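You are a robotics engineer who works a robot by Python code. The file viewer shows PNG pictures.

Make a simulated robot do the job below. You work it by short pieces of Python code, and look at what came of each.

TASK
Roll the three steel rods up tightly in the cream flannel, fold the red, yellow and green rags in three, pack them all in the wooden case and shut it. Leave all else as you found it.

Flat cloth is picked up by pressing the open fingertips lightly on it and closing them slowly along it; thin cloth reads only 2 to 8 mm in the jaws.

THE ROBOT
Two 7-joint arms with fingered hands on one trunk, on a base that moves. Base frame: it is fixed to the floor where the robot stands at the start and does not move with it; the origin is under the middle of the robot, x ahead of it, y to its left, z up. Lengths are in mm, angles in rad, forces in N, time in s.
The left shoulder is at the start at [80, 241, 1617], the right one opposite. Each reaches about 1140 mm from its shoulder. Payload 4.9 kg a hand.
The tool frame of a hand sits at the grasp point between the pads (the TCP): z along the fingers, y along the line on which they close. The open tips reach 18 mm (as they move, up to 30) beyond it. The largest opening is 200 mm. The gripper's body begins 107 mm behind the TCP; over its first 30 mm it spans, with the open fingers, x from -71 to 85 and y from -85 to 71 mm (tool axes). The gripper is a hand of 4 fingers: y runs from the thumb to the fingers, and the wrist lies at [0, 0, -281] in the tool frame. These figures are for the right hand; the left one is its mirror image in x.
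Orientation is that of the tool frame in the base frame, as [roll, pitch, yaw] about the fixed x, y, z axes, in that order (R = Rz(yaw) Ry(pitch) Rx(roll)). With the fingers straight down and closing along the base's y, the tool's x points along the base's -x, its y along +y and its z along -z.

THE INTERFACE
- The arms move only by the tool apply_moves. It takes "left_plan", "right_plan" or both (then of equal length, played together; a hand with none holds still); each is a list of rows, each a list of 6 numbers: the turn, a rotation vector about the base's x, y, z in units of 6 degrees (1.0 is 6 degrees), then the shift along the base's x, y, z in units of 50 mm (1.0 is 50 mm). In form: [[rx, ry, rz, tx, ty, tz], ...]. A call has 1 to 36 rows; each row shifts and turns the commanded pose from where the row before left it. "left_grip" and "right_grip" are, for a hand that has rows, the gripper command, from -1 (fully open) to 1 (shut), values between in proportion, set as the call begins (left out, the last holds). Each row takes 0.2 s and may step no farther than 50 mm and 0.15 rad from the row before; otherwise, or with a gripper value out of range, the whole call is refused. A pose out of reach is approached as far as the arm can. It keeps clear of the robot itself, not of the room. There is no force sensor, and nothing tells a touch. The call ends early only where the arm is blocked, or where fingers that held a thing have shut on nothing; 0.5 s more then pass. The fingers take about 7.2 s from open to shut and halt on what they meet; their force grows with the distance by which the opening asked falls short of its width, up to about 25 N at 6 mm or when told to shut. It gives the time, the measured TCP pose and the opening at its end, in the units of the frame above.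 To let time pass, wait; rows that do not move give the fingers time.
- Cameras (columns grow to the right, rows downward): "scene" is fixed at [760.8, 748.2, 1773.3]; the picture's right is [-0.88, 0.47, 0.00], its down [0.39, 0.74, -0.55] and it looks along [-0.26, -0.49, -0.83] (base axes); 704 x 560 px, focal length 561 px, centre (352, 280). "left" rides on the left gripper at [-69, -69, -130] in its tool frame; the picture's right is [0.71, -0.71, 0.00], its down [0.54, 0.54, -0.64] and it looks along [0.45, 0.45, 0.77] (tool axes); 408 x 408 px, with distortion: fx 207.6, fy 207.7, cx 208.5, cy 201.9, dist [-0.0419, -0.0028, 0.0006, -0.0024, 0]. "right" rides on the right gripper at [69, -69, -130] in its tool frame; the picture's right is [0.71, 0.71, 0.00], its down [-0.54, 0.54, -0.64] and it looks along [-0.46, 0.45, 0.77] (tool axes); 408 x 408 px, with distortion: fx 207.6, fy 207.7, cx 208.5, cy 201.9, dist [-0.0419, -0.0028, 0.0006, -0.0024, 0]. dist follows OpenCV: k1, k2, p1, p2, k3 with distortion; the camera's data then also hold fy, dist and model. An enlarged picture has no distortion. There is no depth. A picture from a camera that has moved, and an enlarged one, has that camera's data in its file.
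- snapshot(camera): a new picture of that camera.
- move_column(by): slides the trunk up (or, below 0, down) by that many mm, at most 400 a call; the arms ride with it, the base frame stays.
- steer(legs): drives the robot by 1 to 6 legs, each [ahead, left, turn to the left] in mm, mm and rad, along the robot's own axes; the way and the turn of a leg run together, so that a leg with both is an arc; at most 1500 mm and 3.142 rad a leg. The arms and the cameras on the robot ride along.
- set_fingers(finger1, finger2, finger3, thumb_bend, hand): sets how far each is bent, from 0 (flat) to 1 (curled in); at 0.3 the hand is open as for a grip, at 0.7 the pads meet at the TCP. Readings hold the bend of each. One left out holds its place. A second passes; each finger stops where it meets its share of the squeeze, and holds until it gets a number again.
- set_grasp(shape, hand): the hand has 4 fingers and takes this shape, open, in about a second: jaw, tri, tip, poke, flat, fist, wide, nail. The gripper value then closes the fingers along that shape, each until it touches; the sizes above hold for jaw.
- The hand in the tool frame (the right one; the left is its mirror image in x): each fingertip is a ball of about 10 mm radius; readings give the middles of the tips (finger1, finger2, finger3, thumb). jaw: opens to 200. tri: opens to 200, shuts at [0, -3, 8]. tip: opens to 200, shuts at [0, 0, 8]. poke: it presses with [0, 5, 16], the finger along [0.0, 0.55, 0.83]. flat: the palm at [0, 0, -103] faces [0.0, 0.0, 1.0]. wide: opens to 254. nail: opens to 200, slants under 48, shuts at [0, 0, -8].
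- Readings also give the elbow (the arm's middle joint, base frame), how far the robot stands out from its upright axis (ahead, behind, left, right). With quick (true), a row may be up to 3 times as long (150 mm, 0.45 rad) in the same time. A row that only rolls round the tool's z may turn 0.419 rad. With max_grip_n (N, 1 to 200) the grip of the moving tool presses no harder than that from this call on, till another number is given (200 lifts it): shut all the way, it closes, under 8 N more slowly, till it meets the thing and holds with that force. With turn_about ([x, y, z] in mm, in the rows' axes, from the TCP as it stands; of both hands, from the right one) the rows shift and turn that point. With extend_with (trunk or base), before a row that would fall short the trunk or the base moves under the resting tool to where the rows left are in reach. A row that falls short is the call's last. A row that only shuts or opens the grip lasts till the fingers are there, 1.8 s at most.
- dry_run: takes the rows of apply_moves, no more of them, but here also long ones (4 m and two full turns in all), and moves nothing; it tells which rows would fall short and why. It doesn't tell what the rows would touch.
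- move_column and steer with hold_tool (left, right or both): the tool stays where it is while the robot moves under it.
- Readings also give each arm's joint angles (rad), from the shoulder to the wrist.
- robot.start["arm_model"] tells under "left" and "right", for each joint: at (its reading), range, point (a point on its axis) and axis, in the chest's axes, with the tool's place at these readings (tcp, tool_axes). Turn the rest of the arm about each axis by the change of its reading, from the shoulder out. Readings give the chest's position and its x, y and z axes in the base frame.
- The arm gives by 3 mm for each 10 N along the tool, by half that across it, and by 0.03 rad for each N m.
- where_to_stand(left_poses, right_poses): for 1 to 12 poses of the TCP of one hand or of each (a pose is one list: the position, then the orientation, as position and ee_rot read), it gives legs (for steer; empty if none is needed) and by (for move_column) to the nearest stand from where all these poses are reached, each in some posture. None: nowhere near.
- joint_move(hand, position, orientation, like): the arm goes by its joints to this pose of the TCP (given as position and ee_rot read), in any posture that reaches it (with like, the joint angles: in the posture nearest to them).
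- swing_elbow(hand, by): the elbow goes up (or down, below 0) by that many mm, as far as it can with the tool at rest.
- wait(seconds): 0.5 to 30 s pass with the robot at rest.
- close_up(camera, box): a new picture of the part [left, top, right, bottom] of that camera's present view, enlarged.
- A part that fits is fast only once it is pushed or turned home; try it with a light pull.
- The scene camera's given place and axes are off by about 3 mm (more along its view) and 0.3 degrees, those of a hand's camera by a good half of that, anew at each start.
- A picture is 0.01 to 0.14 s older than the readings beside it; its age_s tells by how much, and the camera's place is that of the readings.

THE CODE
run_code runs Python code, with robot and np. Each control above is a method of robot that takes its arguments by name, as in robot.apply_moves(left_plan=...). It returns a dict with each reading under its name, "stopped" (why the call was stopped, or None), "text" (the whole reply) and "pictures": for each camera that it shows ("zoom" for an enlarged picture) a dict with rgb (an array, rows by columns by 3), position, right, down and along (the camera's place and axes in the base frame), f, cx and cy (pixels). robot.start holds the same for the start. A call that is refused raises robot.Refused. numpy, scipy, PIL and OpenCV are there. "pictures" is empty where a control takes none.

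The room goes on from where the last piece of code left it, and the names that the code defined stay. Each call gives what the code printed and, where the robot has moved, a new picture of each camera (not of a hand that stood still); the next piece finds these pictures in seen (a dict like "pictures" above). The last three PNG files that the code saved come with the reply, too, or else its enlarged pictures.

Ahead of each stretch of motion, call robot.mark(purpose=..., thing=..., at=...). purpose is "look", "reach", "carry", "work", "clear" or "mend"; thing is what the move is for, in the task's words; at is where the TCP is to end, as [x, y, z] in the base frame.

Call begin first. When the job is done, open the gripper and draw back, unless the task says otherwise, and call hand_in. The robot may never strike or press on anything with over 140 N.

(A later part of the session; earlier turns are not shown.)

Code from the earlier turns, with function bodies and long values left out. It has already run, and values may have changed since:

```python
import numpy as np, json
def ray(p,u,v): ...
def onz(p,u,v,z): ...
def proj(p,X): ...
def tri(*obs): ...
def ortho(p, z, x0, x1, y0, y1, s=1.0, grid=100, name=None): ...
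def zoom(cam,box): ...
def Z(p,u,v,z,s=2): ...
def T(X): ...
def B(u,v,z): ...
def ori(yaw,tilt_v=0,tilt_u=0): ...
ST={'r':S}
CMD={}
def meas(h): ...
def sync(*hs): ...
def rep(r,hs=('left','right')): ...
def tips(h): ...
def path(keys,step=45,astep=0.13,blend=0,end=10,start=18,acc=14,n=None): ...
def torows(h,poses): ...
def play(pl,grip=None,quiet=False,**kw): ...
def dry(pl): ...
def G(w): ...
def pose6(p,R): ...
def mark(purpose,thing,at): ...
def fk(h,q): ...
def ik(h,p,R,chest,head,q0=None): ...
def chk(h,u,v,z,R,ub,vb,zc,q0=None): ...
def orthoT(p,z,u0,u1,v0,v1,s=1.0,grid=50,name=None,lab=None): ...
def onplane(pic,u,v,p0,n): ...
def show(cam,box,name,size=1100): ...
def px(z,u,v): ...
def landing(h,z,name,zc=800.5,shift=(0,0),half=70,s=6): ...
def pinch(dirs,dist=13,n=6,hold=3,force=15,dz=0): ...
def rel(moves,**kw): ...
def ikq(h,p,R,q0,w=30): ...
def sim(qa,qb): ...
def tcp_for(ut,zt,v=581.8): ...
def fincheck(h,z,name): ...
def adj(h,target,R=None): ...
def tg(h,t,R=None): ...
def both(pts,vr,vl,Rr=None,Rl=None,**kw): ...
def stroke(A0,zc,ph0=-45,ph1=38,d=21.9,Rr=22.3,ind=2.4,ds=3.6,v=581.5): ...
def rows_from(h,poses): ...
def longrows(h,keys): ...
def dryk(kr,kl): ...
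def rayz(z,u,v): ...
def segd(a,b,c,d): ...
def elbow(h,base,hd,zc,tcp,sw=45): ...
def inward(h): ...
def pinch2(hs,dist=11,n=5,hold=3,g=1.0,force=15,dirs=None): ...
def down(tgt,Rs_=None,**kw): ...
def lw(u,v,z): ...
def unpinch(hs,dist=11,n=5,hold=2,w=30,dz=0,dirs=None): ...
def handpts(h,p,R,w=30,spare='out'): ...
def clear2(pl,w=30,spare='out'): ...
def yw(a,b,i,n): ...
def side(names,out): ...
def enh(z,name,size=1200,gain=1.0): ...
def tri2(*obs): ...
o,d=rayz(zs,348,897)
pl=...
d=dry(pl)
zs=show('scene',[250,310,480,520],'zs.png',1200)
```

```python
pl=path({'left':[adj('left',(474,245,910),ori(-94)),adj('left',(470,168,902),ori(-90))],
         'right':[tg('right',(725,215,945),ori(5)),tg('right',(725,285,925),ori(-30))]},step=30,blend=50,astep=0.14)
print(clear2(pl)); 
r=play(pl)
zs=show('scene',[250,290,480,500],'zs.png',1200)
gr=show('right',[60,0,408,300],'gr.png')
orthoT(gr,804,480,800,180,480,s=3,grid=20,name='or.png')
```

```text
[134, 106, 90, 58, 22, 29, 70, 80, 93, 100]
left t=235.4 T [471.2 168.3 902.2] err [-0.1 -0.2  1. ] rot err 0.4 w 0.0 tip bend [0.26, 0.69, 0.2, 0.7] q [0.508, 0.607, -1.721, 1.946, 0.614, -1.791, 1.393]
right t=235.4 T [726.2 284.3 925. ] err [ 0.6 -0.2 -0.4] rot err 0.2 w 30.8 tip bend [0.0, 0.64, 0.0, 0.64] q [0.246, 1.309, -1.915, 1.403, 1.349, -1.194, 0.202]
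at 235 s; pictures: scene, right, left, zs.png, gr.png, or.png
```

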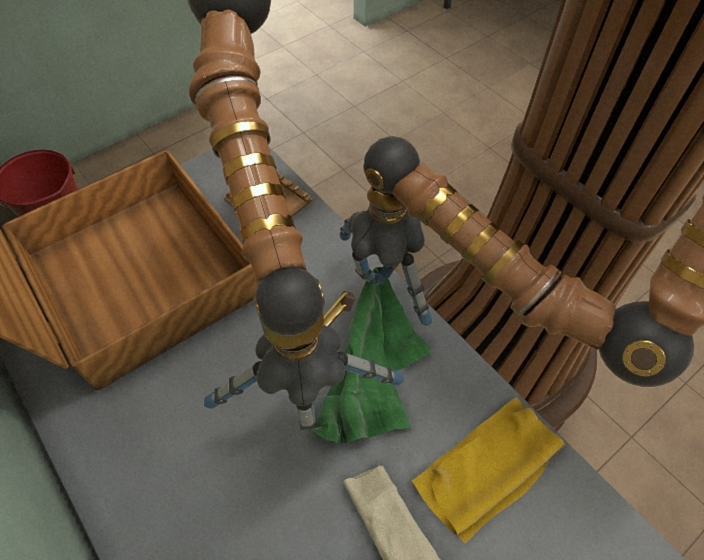

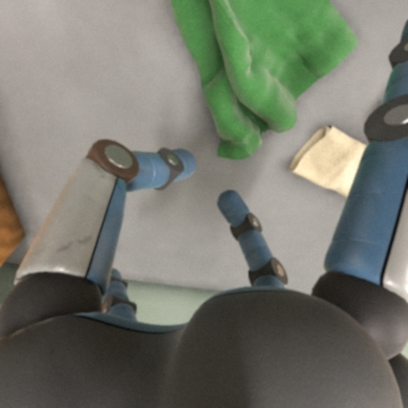

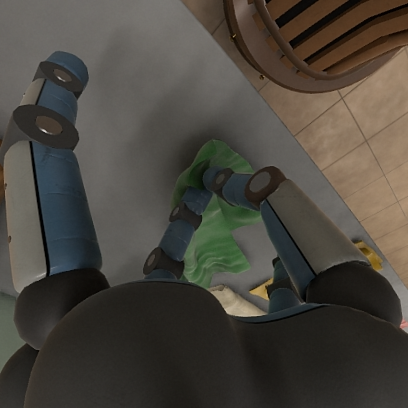

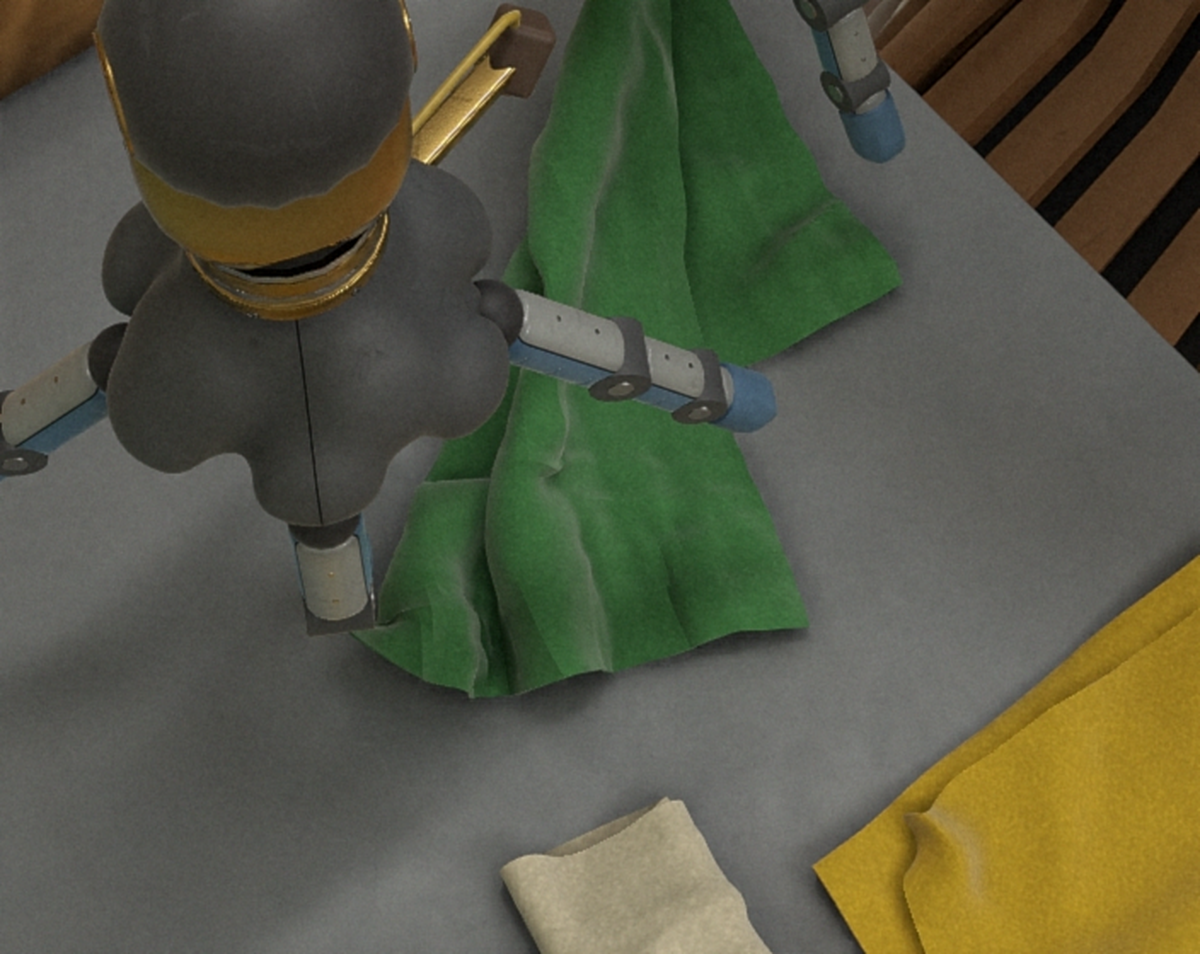

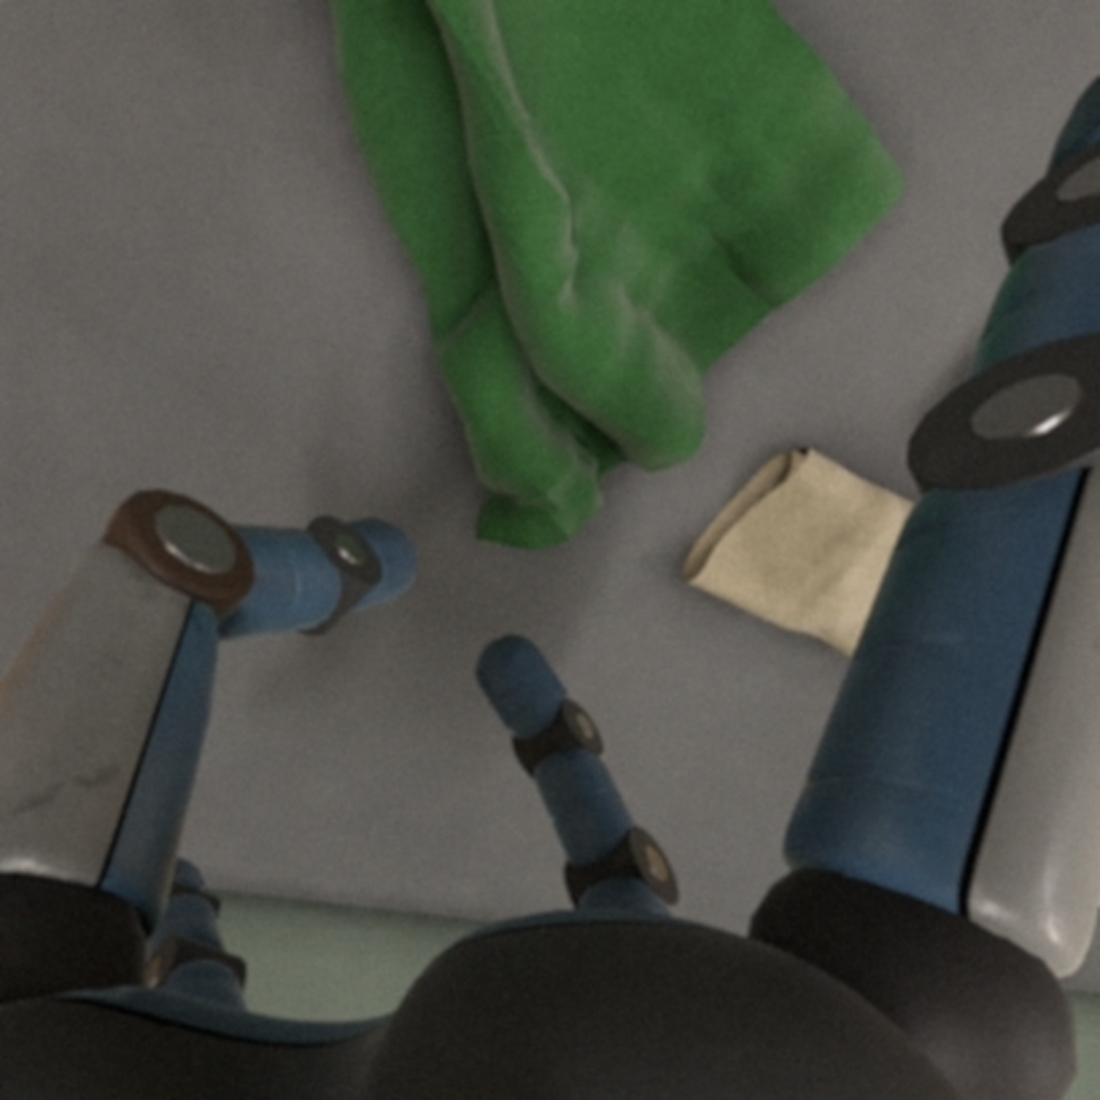

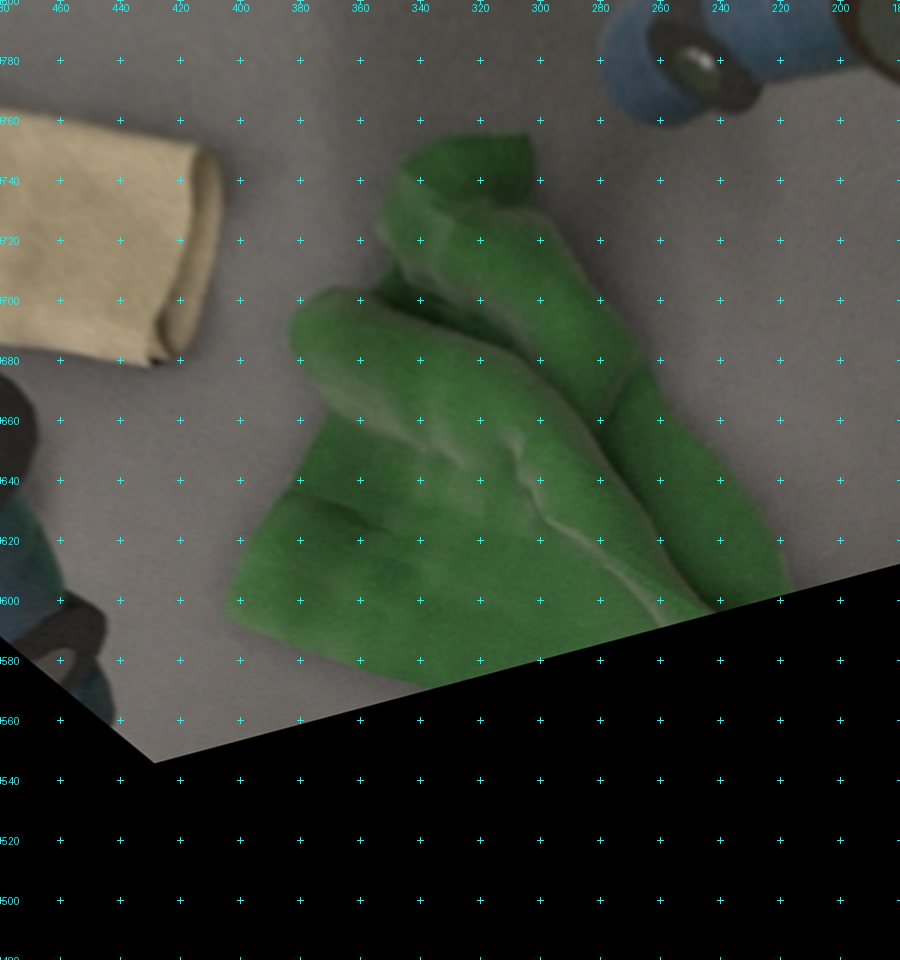

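```python
def onT(z,u,v,h):
    o,d=rayz(z,u,v); return T(o+d*(h-o[2])/d[2])
print('C2',onT(zs,807,627,804),onT(gr,904,185,804),tri2((zs,807,627),(gr,904,185)),'C3',onT(zs,900,285,804),'C4',tri2((zs,350,632),(gr,475,540)))
r=ST['r']; print('elbows',T(r['right_elbow']),T(r['left_elbow']))
print(elbow('right',(60,244),0,1497,(726,284,925),75))
def armclear(pr,pl_,swr=75,swl=55,base=(60,244),zc=1497):
    _,E1,W1,_=elbow('right',base,0,zc,pr,swr);_,E2,W2,_=elbow('left',base,0,zc,pl_,swl)
    if E1 is None or E2 is None: return -999
    return min(segd(E1,W1,E2,W2),segd(E1,W1,W2,W2-[0,0,150]),segd(E2,W2,W1,W1-[0,0,150]))-104
C2=np.array([596,405,804.]);C4=np.array([745,305,815.])
best=[]
A,ra=handpts('right',B(590,373,818),ori(-21))
for u in (385,400,420):
  for v in (260,290,320,345):
    for z in (850,880,920,960,1000):
      P=np.array([u,v,z-8.]);d2=np.linalg.norm(P-C2);d4=np.linalg.norm(P-C4)
      if d2<225 or d2>285: continue
      for y in (-135,-110,-90,-60):
        Bq,rb=handpts('left',B(u,v,z),ori(y),0,'in')
        c=(np.linalg.norm(A[:,None]-Bq[None],axis=2)-ra[:,None]-rb[None]).min()
        best.append((int(min(c,armclear((590,373,818),(u,v,z)))),int(c),u,v,z,y,int(d2),int(d4)))
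best.sort(reverse=True);print(*best[:14],sep='\n')
```

```text
C2 [594. 408. 804.] [594.4 404.4 804. ] (array([593.3, 407. , 799.8]), [0.5, 0.5]) C3 [466.5 321.1 804. ] C4 (array([741.6, 303.5, 826. ]), [5.2, 5.2])
elbows [ 560.3  -64.5 1368. ] [ 372.7  569.3 1126. ]
(array([ 135.,    3., 1497.]), array([ 524.6,  -74.7, 1285.7]), array([ 726,  284, 1206]), np.float64(716.1864282433729))
(68, 68, 385, 290, 960, -110, 282, 385)
(67, 67, 400, 320, 1000, -110, 284, 388)
(67, 67, 385, 260, 920, -90, 277, 375)
(65, 65, 400, 345, 1000, -60, 278, 389)
(65, 65, 385, 290, 960, -90, 282, 385)
(64, 64, 385, 260, 880, -90, 264, 367)
(63, 63, 385, 345, 960, -60, 264, 387)
(62, 62, 385, 320, 960, -110, 271, 385)
(61, 61, 400, 320, 1000, -60, 284, 388)
(61, 61, 385, 290, 960, -60, 282, 385)
(59, 59, 400, 345, 1000, -110, 278, 389)
(59, 59, 400, 320, 1000, -90, 284, 388)
(59, 59, 385, 260, 850, -90, 258, 363)
(58, 58, 400, 290, 960, -110, 271, 371)
at 235 s; pictures: none, as the robot has not moved
```

```python
kl=[(425,218,915),(392,275,925)];kr=[(700,315,915),(632,362,890)]
pl=path({'left':[adj('left',k) for k in kl],'right':[tg('right',k,ori(-28)) for k in kr]},step=26,blend=40)
c=clear2(pl);a=[int(armclear(T(p[0]),T(q[0]))) for p,q in zip(pl['right'],pl['left'])];print(c,a)
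d=robot.dry_run(right_plan=longrows('right',pl['right']),left_plan=longrows('left',pl['left']))['text'];print(d[:200])
if min(c)>40 and min(a)>35 and d.startswith('every'):
    mark('reach','green rag: its second corner',B(590,373,818))
    r=play(pl)
    print('elbows',T(r['right_elbow']),T(r['left_elbow']))
    gr=show('right',[60,0,408,300],'gr.png')
    orthoT(gr,803,480,720,260,480,s=4,grid=20,name='or.png')
```

```text
[101, 101, 98, 93, 85, 78, 75] [81, 92, 99, 103, 104, 103, 103]
every row is in reach
left fingertips at the last pose, as now bent (base frame): [[359.0, 224.0, 919.0], [349.0, 340.0, 915.0], [318.0, 459.0, 920.0], [332.0, 337.0, 917.0]]
right fingertips at the l
left t=237.9 T [392.2 274.5 924.9] err [ 0.1 -0.7  0.9] rot err 0.5 w 0.0 tip bend [0.26, 0.69, 0.2, 0.7] q [0.929, 0.702, -2.117, 2.274, 0.602, -1.806, 1.47]
right t=237.9 T [632.7 361.5 890.3] err [ 0.1 -0.  -0.1] rot err 0.3 w 30.8 tip bend [0.0, 0.64, 0.0, 0.64] q [0.126, 1.253, -1.955, 1.484, 1.26, -1.175, 0.407]
elbows [ 557.2  -12.2 1343. ] [ 326.  680. 1142.]
at 238 s; pictures: scene, right, left, gr.png, or.png
```

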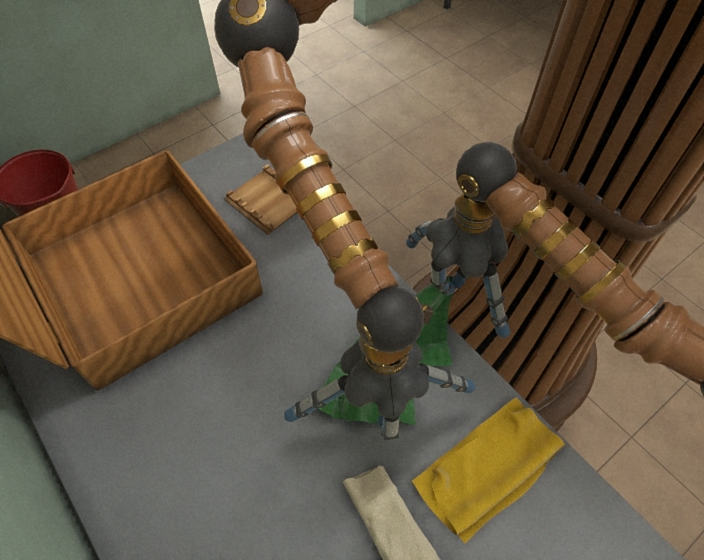

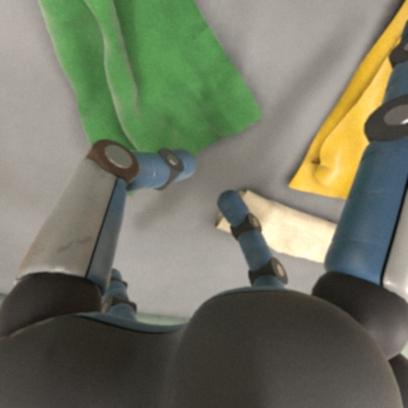

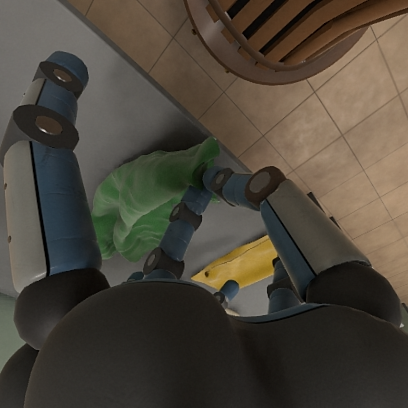

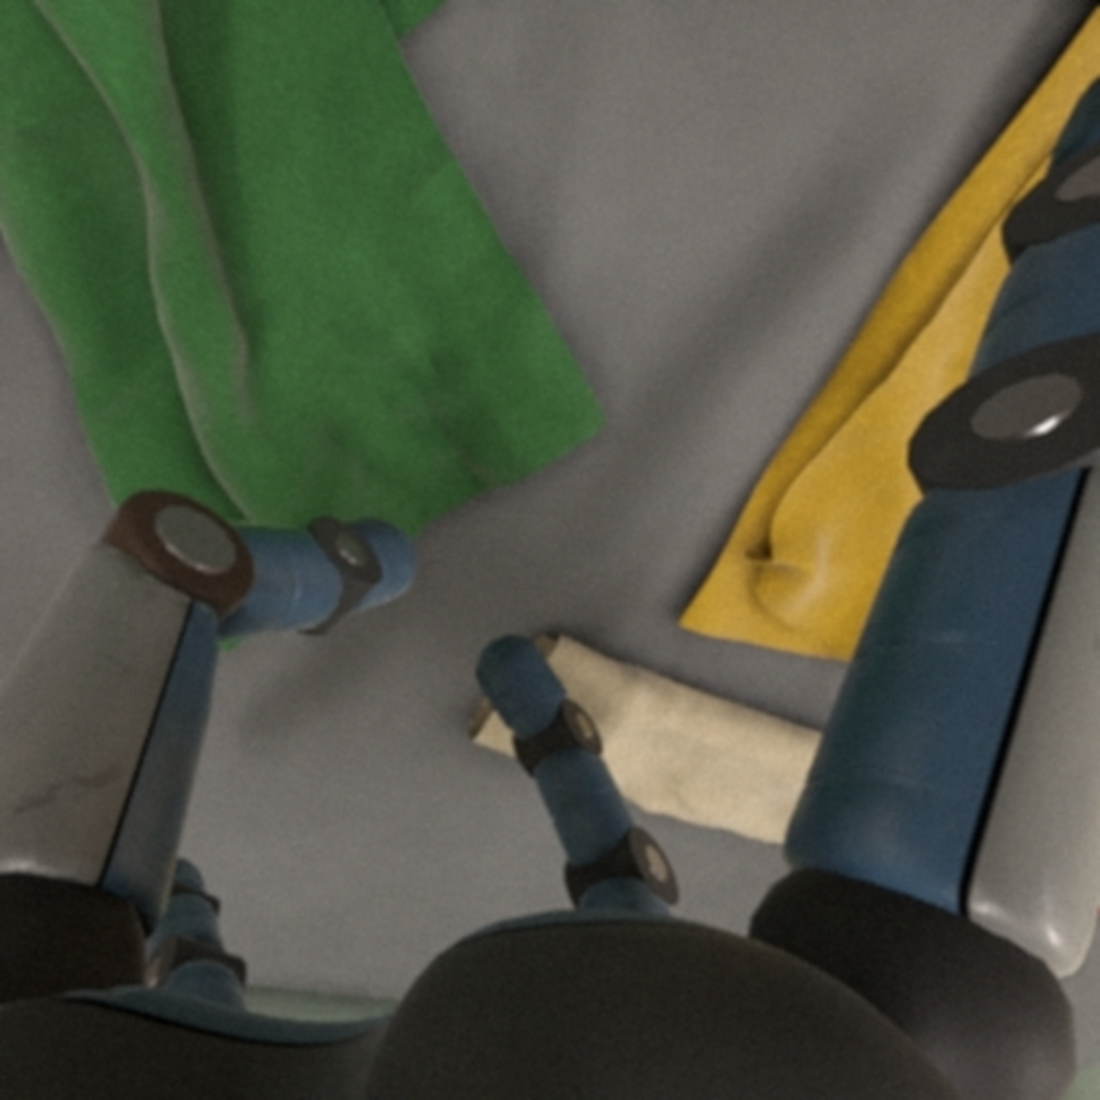

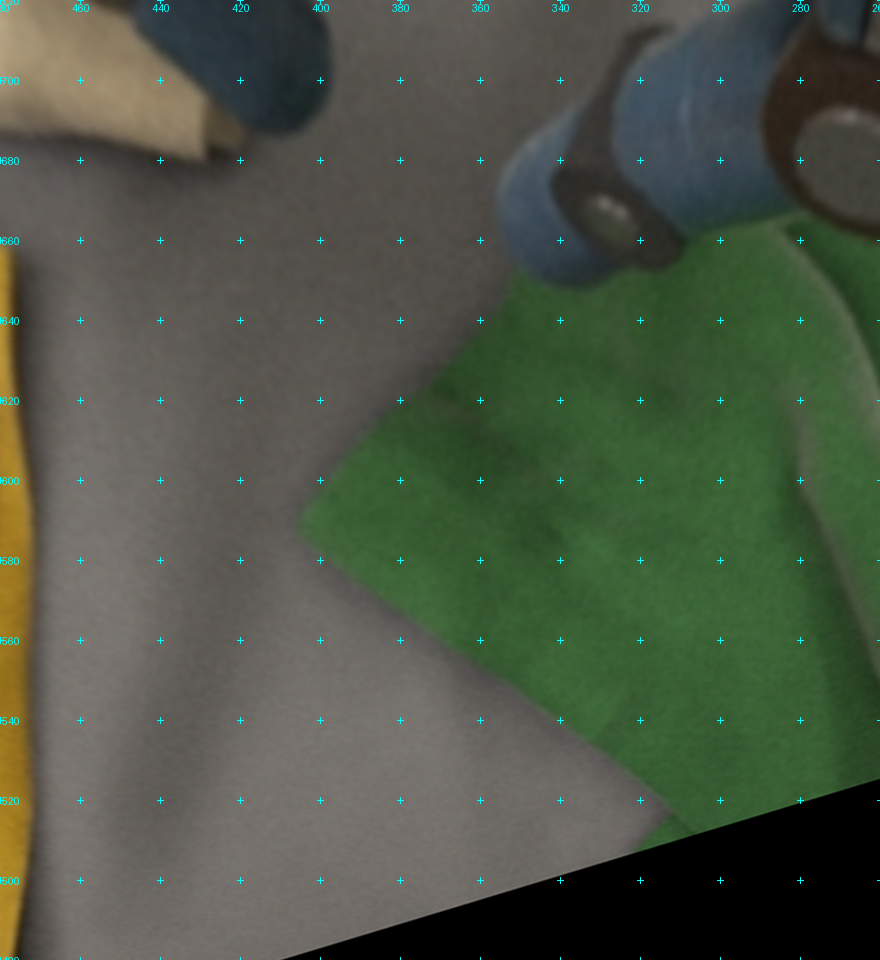

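```python
Rg2=ori(-34.4)
pl=path({'right':[adj('right',(580,373,850),ori(-33)),adj('right',(573.5,374.4,830),Rg2),adj('right',(573.5,374.4,817.8),Rg2)]},blend=8,step=25,end=5)
c=clear2(pl);a=[int(armclear(T(p[0]),T(CMD['left'][0]),80)) for p in pl['right']];print(c,a)
if min(c)>30 and min(a)>30:
    r=play(pl); print(tips('right'))
    r=pinch2(('right',),dist=5,dirs={'right':-inward('right')})
    r=play(rel({'right':[(5,-5,45)]}))
    gr=show('right',[100,40,340,280],'gr.png')
```

```text
[66, 56, 51, 51, 54, 55] [97, 85, 72, 63, 59, 59]
right t=239.5 T [573.2 374.6 820. ] err [-0.1  0.2  2.1] rot err 0.2 w 31.6 tip bend [0.0, 0.64, 0.0, 0.64] q [0.079, 1.138, -2.007, 1.463, 1.136, -1.133, 0.614]
[[452.5 456.9 832.5]
 [587.7 395.4 811.3]
 [693.7 291.6 832.3]
 [558.7 354.  812. ]]
right t=242.8 T [571.3 371.3 819.6] err [0.8 1.  1.7] rot err 0.3 w 2.5 tip bend [0.26, 0.7, 0.22, 0.7] q [0.087, 1.136, -2.012, 1.477, 1.129, -1.133, 0.621]
right t=243.9 T [576.  365.4 862.7] err [ 0.5  0.1 -0.2] rot err 0.2 w 2.4 tip bend [0.26, 0.7, 0.27, 0.7] q [0.122, 1.197, -1.995, 1.567, 1.161, -1.178, 0.642]
at 244 s; pictures: scene, right, gr.png
```

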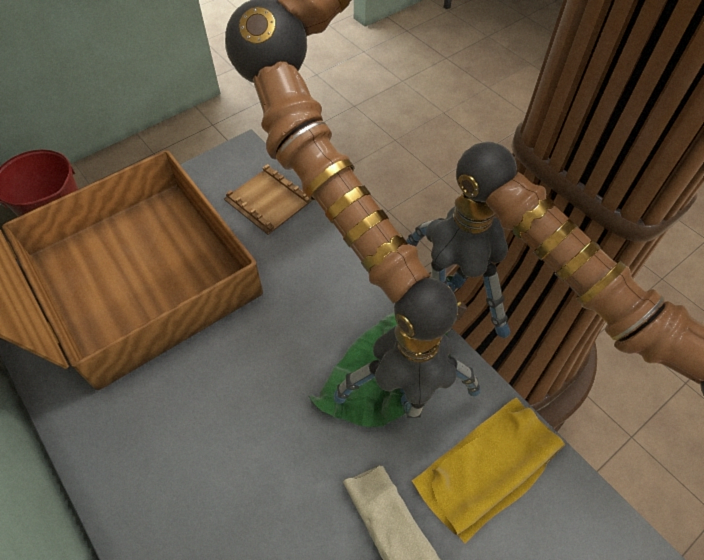

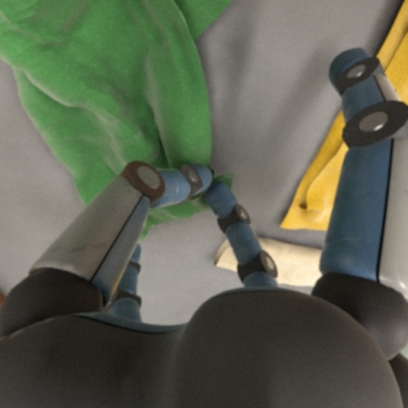

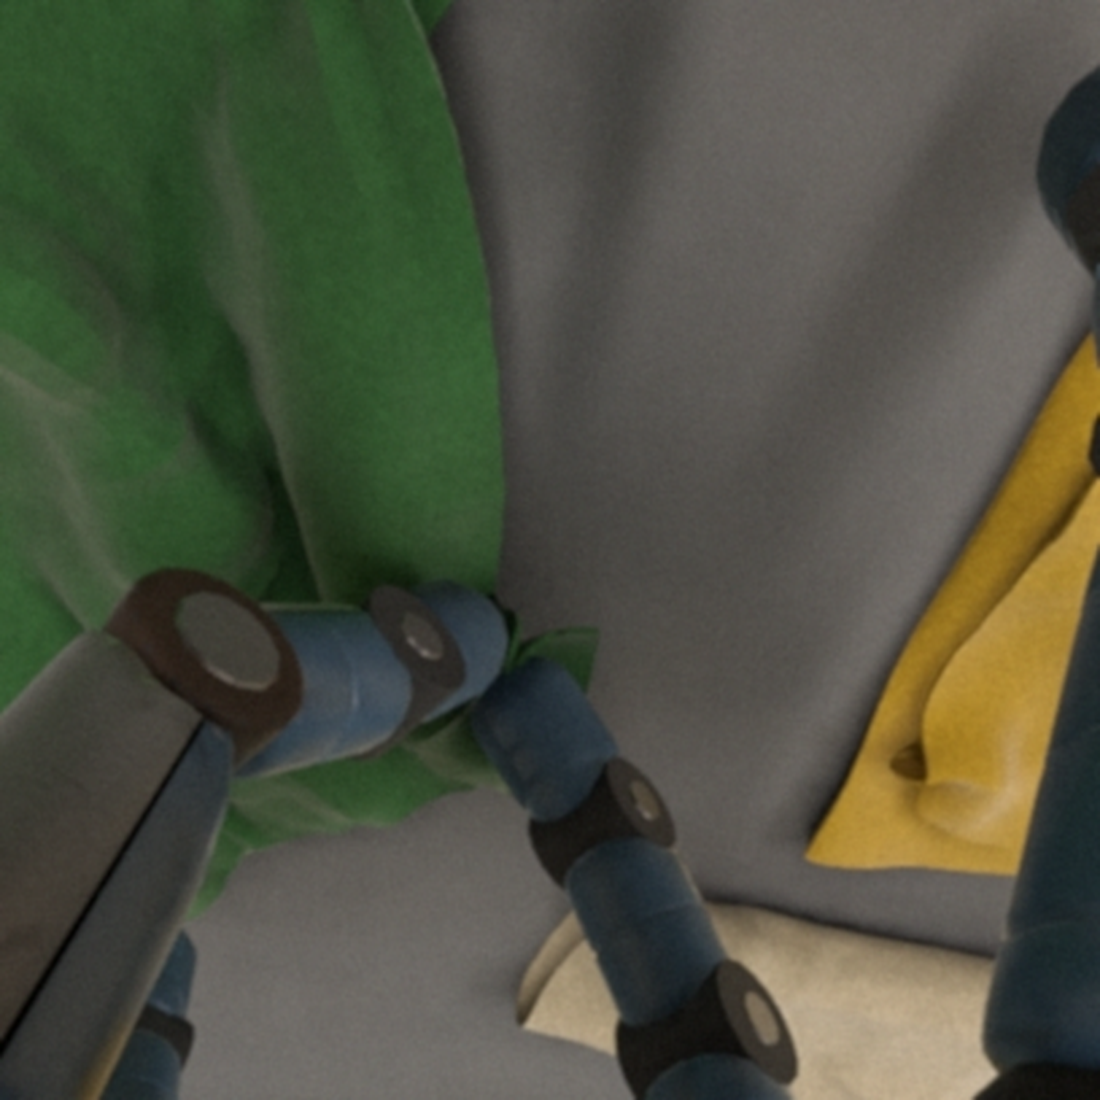

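```python
kl=[(420,245,990),(455,180,1060),(465,125,1078)];kr=[(635,310,965),(688,205,1055),(705,125,1078)]
pl=path({'left':[adj('left',k) for k in kl],'right':[adj('right',k,ori(y)) for k,y in zip(kr,(-55,-80,-90))]},step=32,blend=40)
c=clear2(pl,0,'in');a=[int(armclear(T(p[0]),T(q[0]),80)) for p,q in zip(pl['right'],pl['left'])];print(c,a,[int(np.linalg.norm(p[0]-q[0])) for p,q in zip(pl['right'],pl['left'])])
d=robot.dry_run(right_plan=longrows('right',pl['right']),left_plan=longrows('left',pl['left']))['text'];print(d[:200])
if min(c)>40 and min(a)>35 and d.startswith('every'):
    mark('work','green rag: spread it',B(705,125,1078))
    r=play(pl)
    print('elbows',T(r['right_elbow']),T(r['left_elbow']))
    zs=show('scene',[200,150,460,400],'zs.png',1200)
```

```text
[50, 54, 57, 60, 65, 69, 74, 80, 85, 90, 93, 96, 97] [68, 74, 79, 84, 88, 92, 94, 96, 98, 100, 102, 103, 103] [214, 216, 218, 221, 224, 226, 228, 230, 232, 234, 236, 238, 239]
every row is in reach
left fingertips at the last pose, as now bent (base frame): [[456.0, 89.0, 1072.0], [446.0, 205.0, 1068.0], [416.0, 324.0, 1074.0], [430.0, 202.0, 1070.0]]
right fingertips at th
left t=248.0 T [ 465.2  124.5 1077.9] err [ 0.2 -1.2  0.9] rot err 0.5 w 0.0 tip bend [0.26, 0.69, 0.2, 0.7] q [0.218, 1.124, -1.618, 2.1, 1.154, -1.749, 1.845]
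right t=248.0 T [ 704.7  124.5 1078.5] err [ 0.2 -0.3  0.3] rot err 0.2 w 2.4 tip bend [0.26, 0.7, 0.27, 0.7] q [0.66, 1.449, -1.768, 1.827, 1.395, -1.41, 1.194]
elbows [ 510.7 -237.6 1435. ] [ 536.4  530.5 1302. ]
at 248 s; pictures: scene, right, left, zs.png
```

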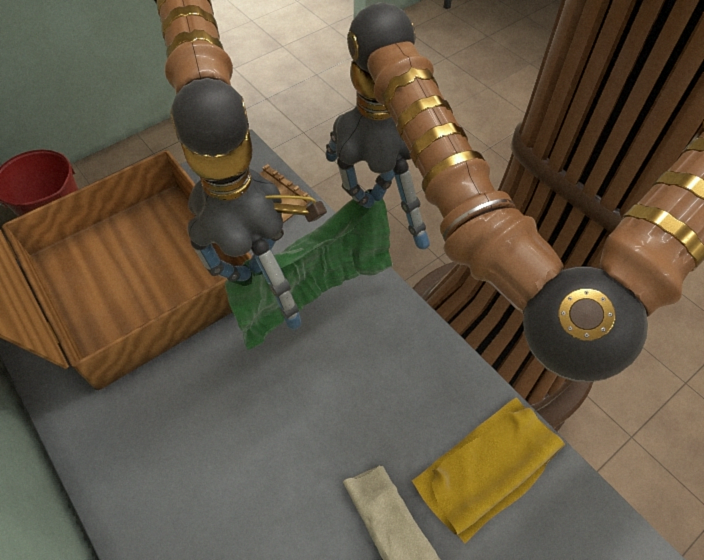

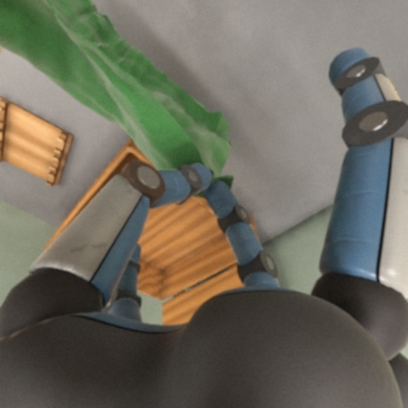

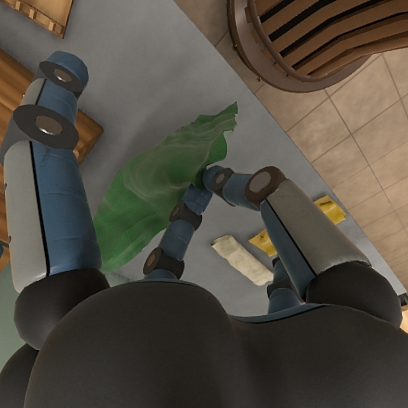

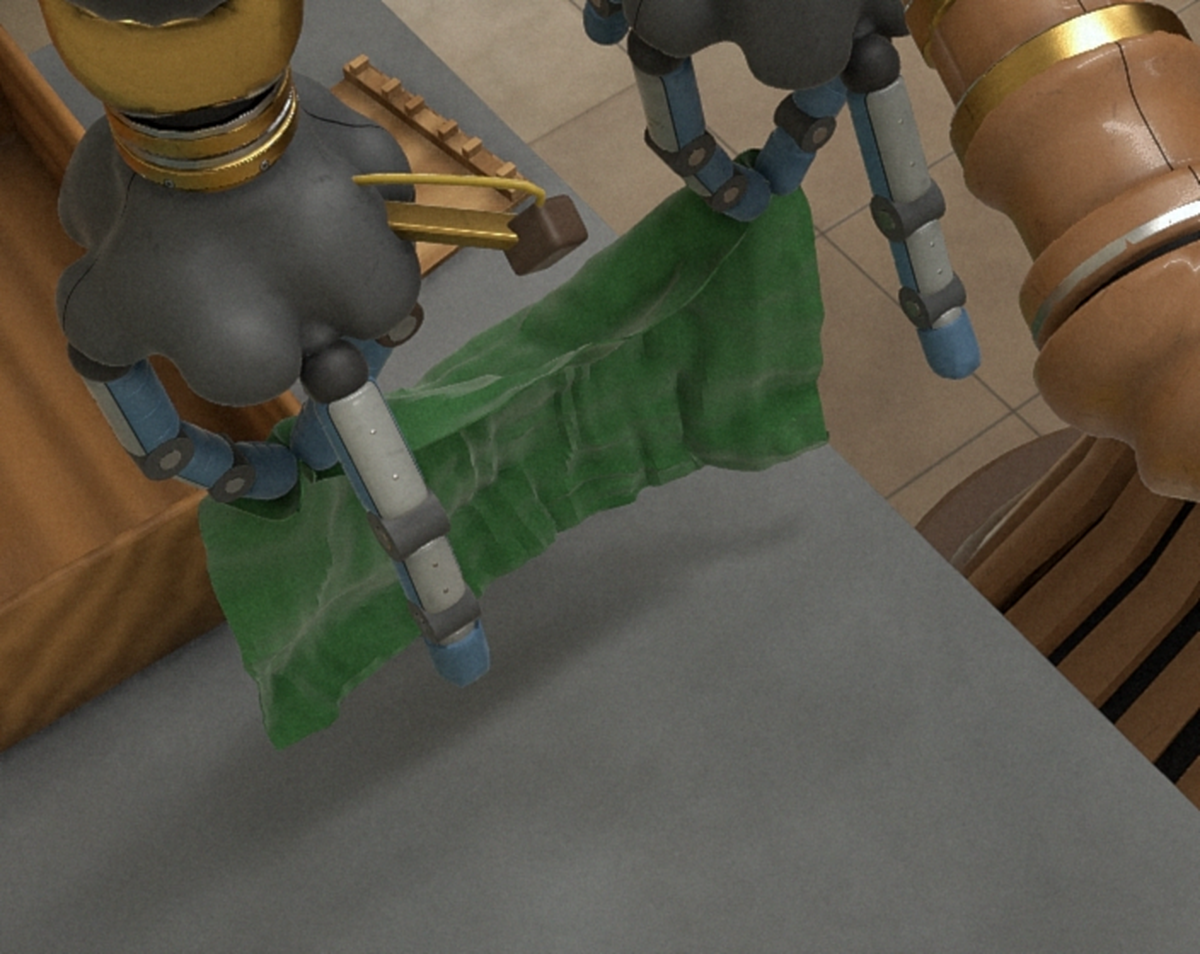

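```python
gl=show('left',[80,80,280,280],'gl.png'); gr=show('right',[0,0,260,220],'gr.png')
```

```text
at 251 s; pictures: gl.png, gr.png
```

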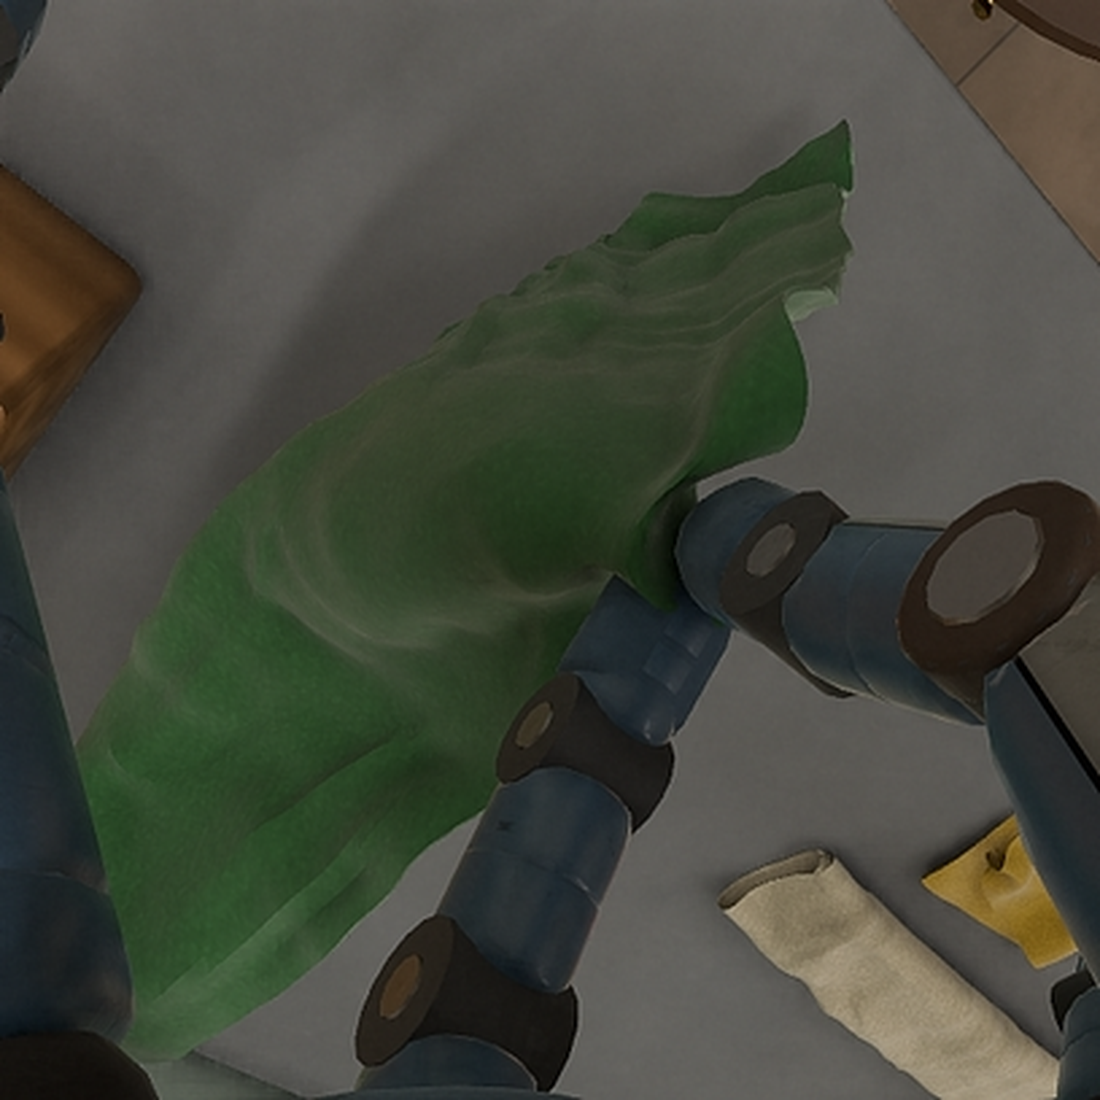

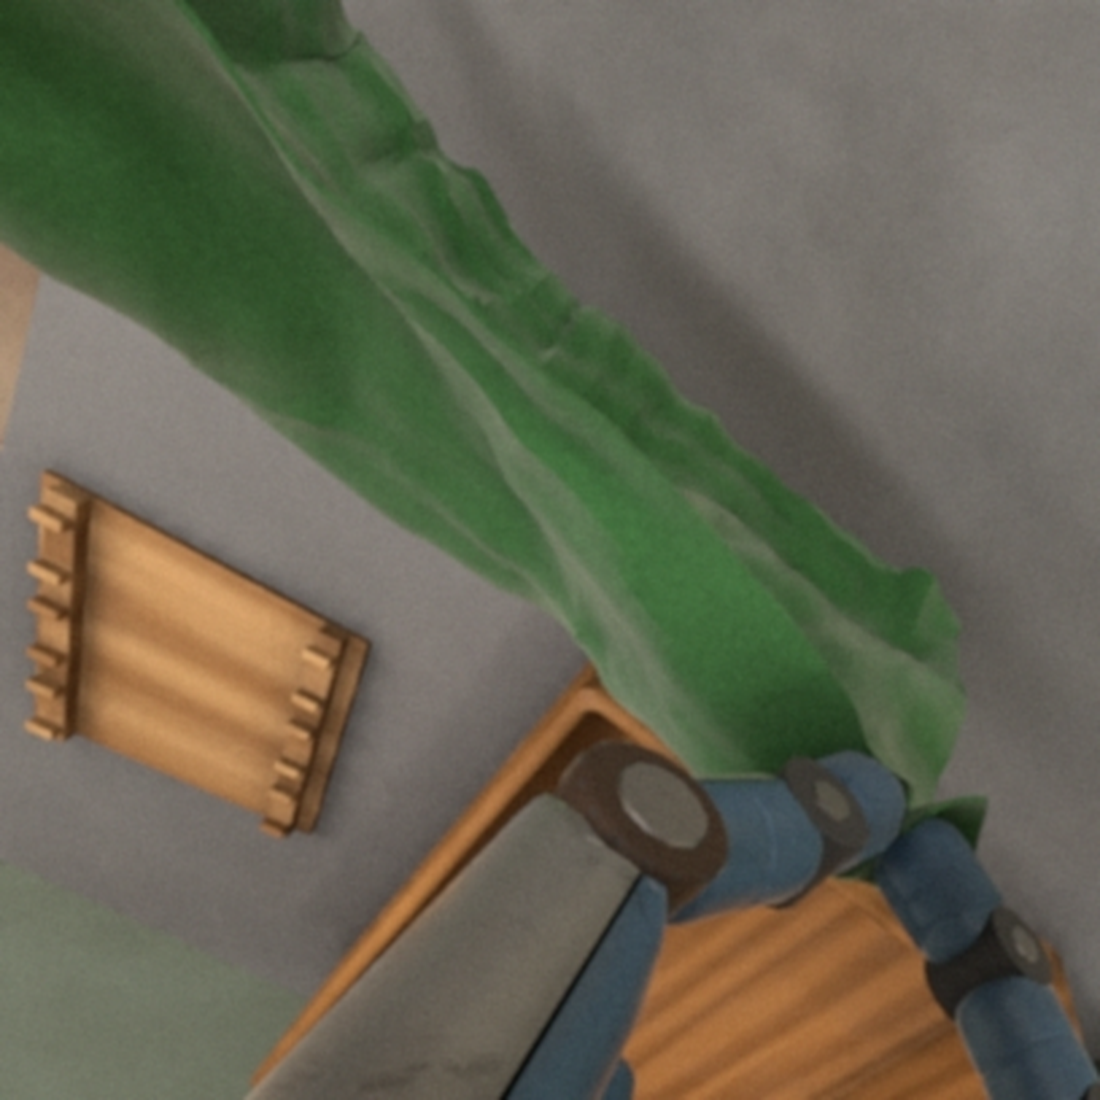

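```python
print('C3',tri2((zs,828,442),(gl,846,120)))
print('C4',tri2((zs,283,748),(gr,930,570)),tri2((zs,283,748),(gr,958,630)))
```

```text
C3 (array([426.2, 143.2, 857.3]), [1.4, 1.4])
C4 (array([736.6, 116.3, 834.5]), [7.7, 7.7]) (array([747.7, 123.1, 867.5]), [4.0, 4.0])
at 251 s; pictures: none, as the robot has not moved
```

```python
way=[(495,92,1030),(508,125,995),(511,215,908),(511,285,845),(511,308,828),(511,316,823)]
pl=path({'left':[adj('left',k) for k in way],'right':[adj('right',(k[0]+248,k[1],k[2])) for k in way]},step=30,blend=18,end=6)
c=clear2(pl,0,'in');a=[int(armclear(T(p[0]),T(q[0]),80)) for p,q in zip(pl['right'],pl['left'])];print(c,a)
d=robot.dry_run(right_plan=longrows('right',pl['right']),left_plan=longrows('left',pl['left']))['text'];print(d[:100])
if min(c)>40 and min(a)>35 and d.startswith('every'):
    mark('carry','green rag: lay it flat',B(759,316,823))
    r=play(pl)
    zs=show('scene',[190,230,450,470],'zs.png',1200)
    gl=show('left',[0,0,408,300],'gl.png'); gr=show('right',[0,0,408,300],'gr.png')
```

```text
[99, 102, 104, 105, 105, 105, 105, 105, 105, 105, 105, 105, 105, 105, 105] [101, 97, 93, 93, 94, 96, 98, 99, 100, 101, 102, 102, 101, 101, 100]
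every row is in reach
left fingertips at the last pose, as now bent (base frame): [[469.0, 285.0, 81
left t=254.7 T [510.7 316.6 823.1] err [-0.1 -0.5  1. ] rot err 0.5 w 0.0 tip bend [0.26, 0.69, 0.2, 0.7] q [0.721, 1.023, -2.157, 1.913, 0.829, -1.29, 1.461]
right t=254.7 T [759.6 315.5 822.8] err [ 0.8 -0.8  0.1] rot err 0.1 w 2.4 tip bend [0.26, 0.7, 0.27, 0.7] q [0.07, 1.11, -1.805, 0.993, 1.276, -1.138, 1.044]
at 255 s; pictures: scene, right, left, zs.png, gl.png, gr.png
```

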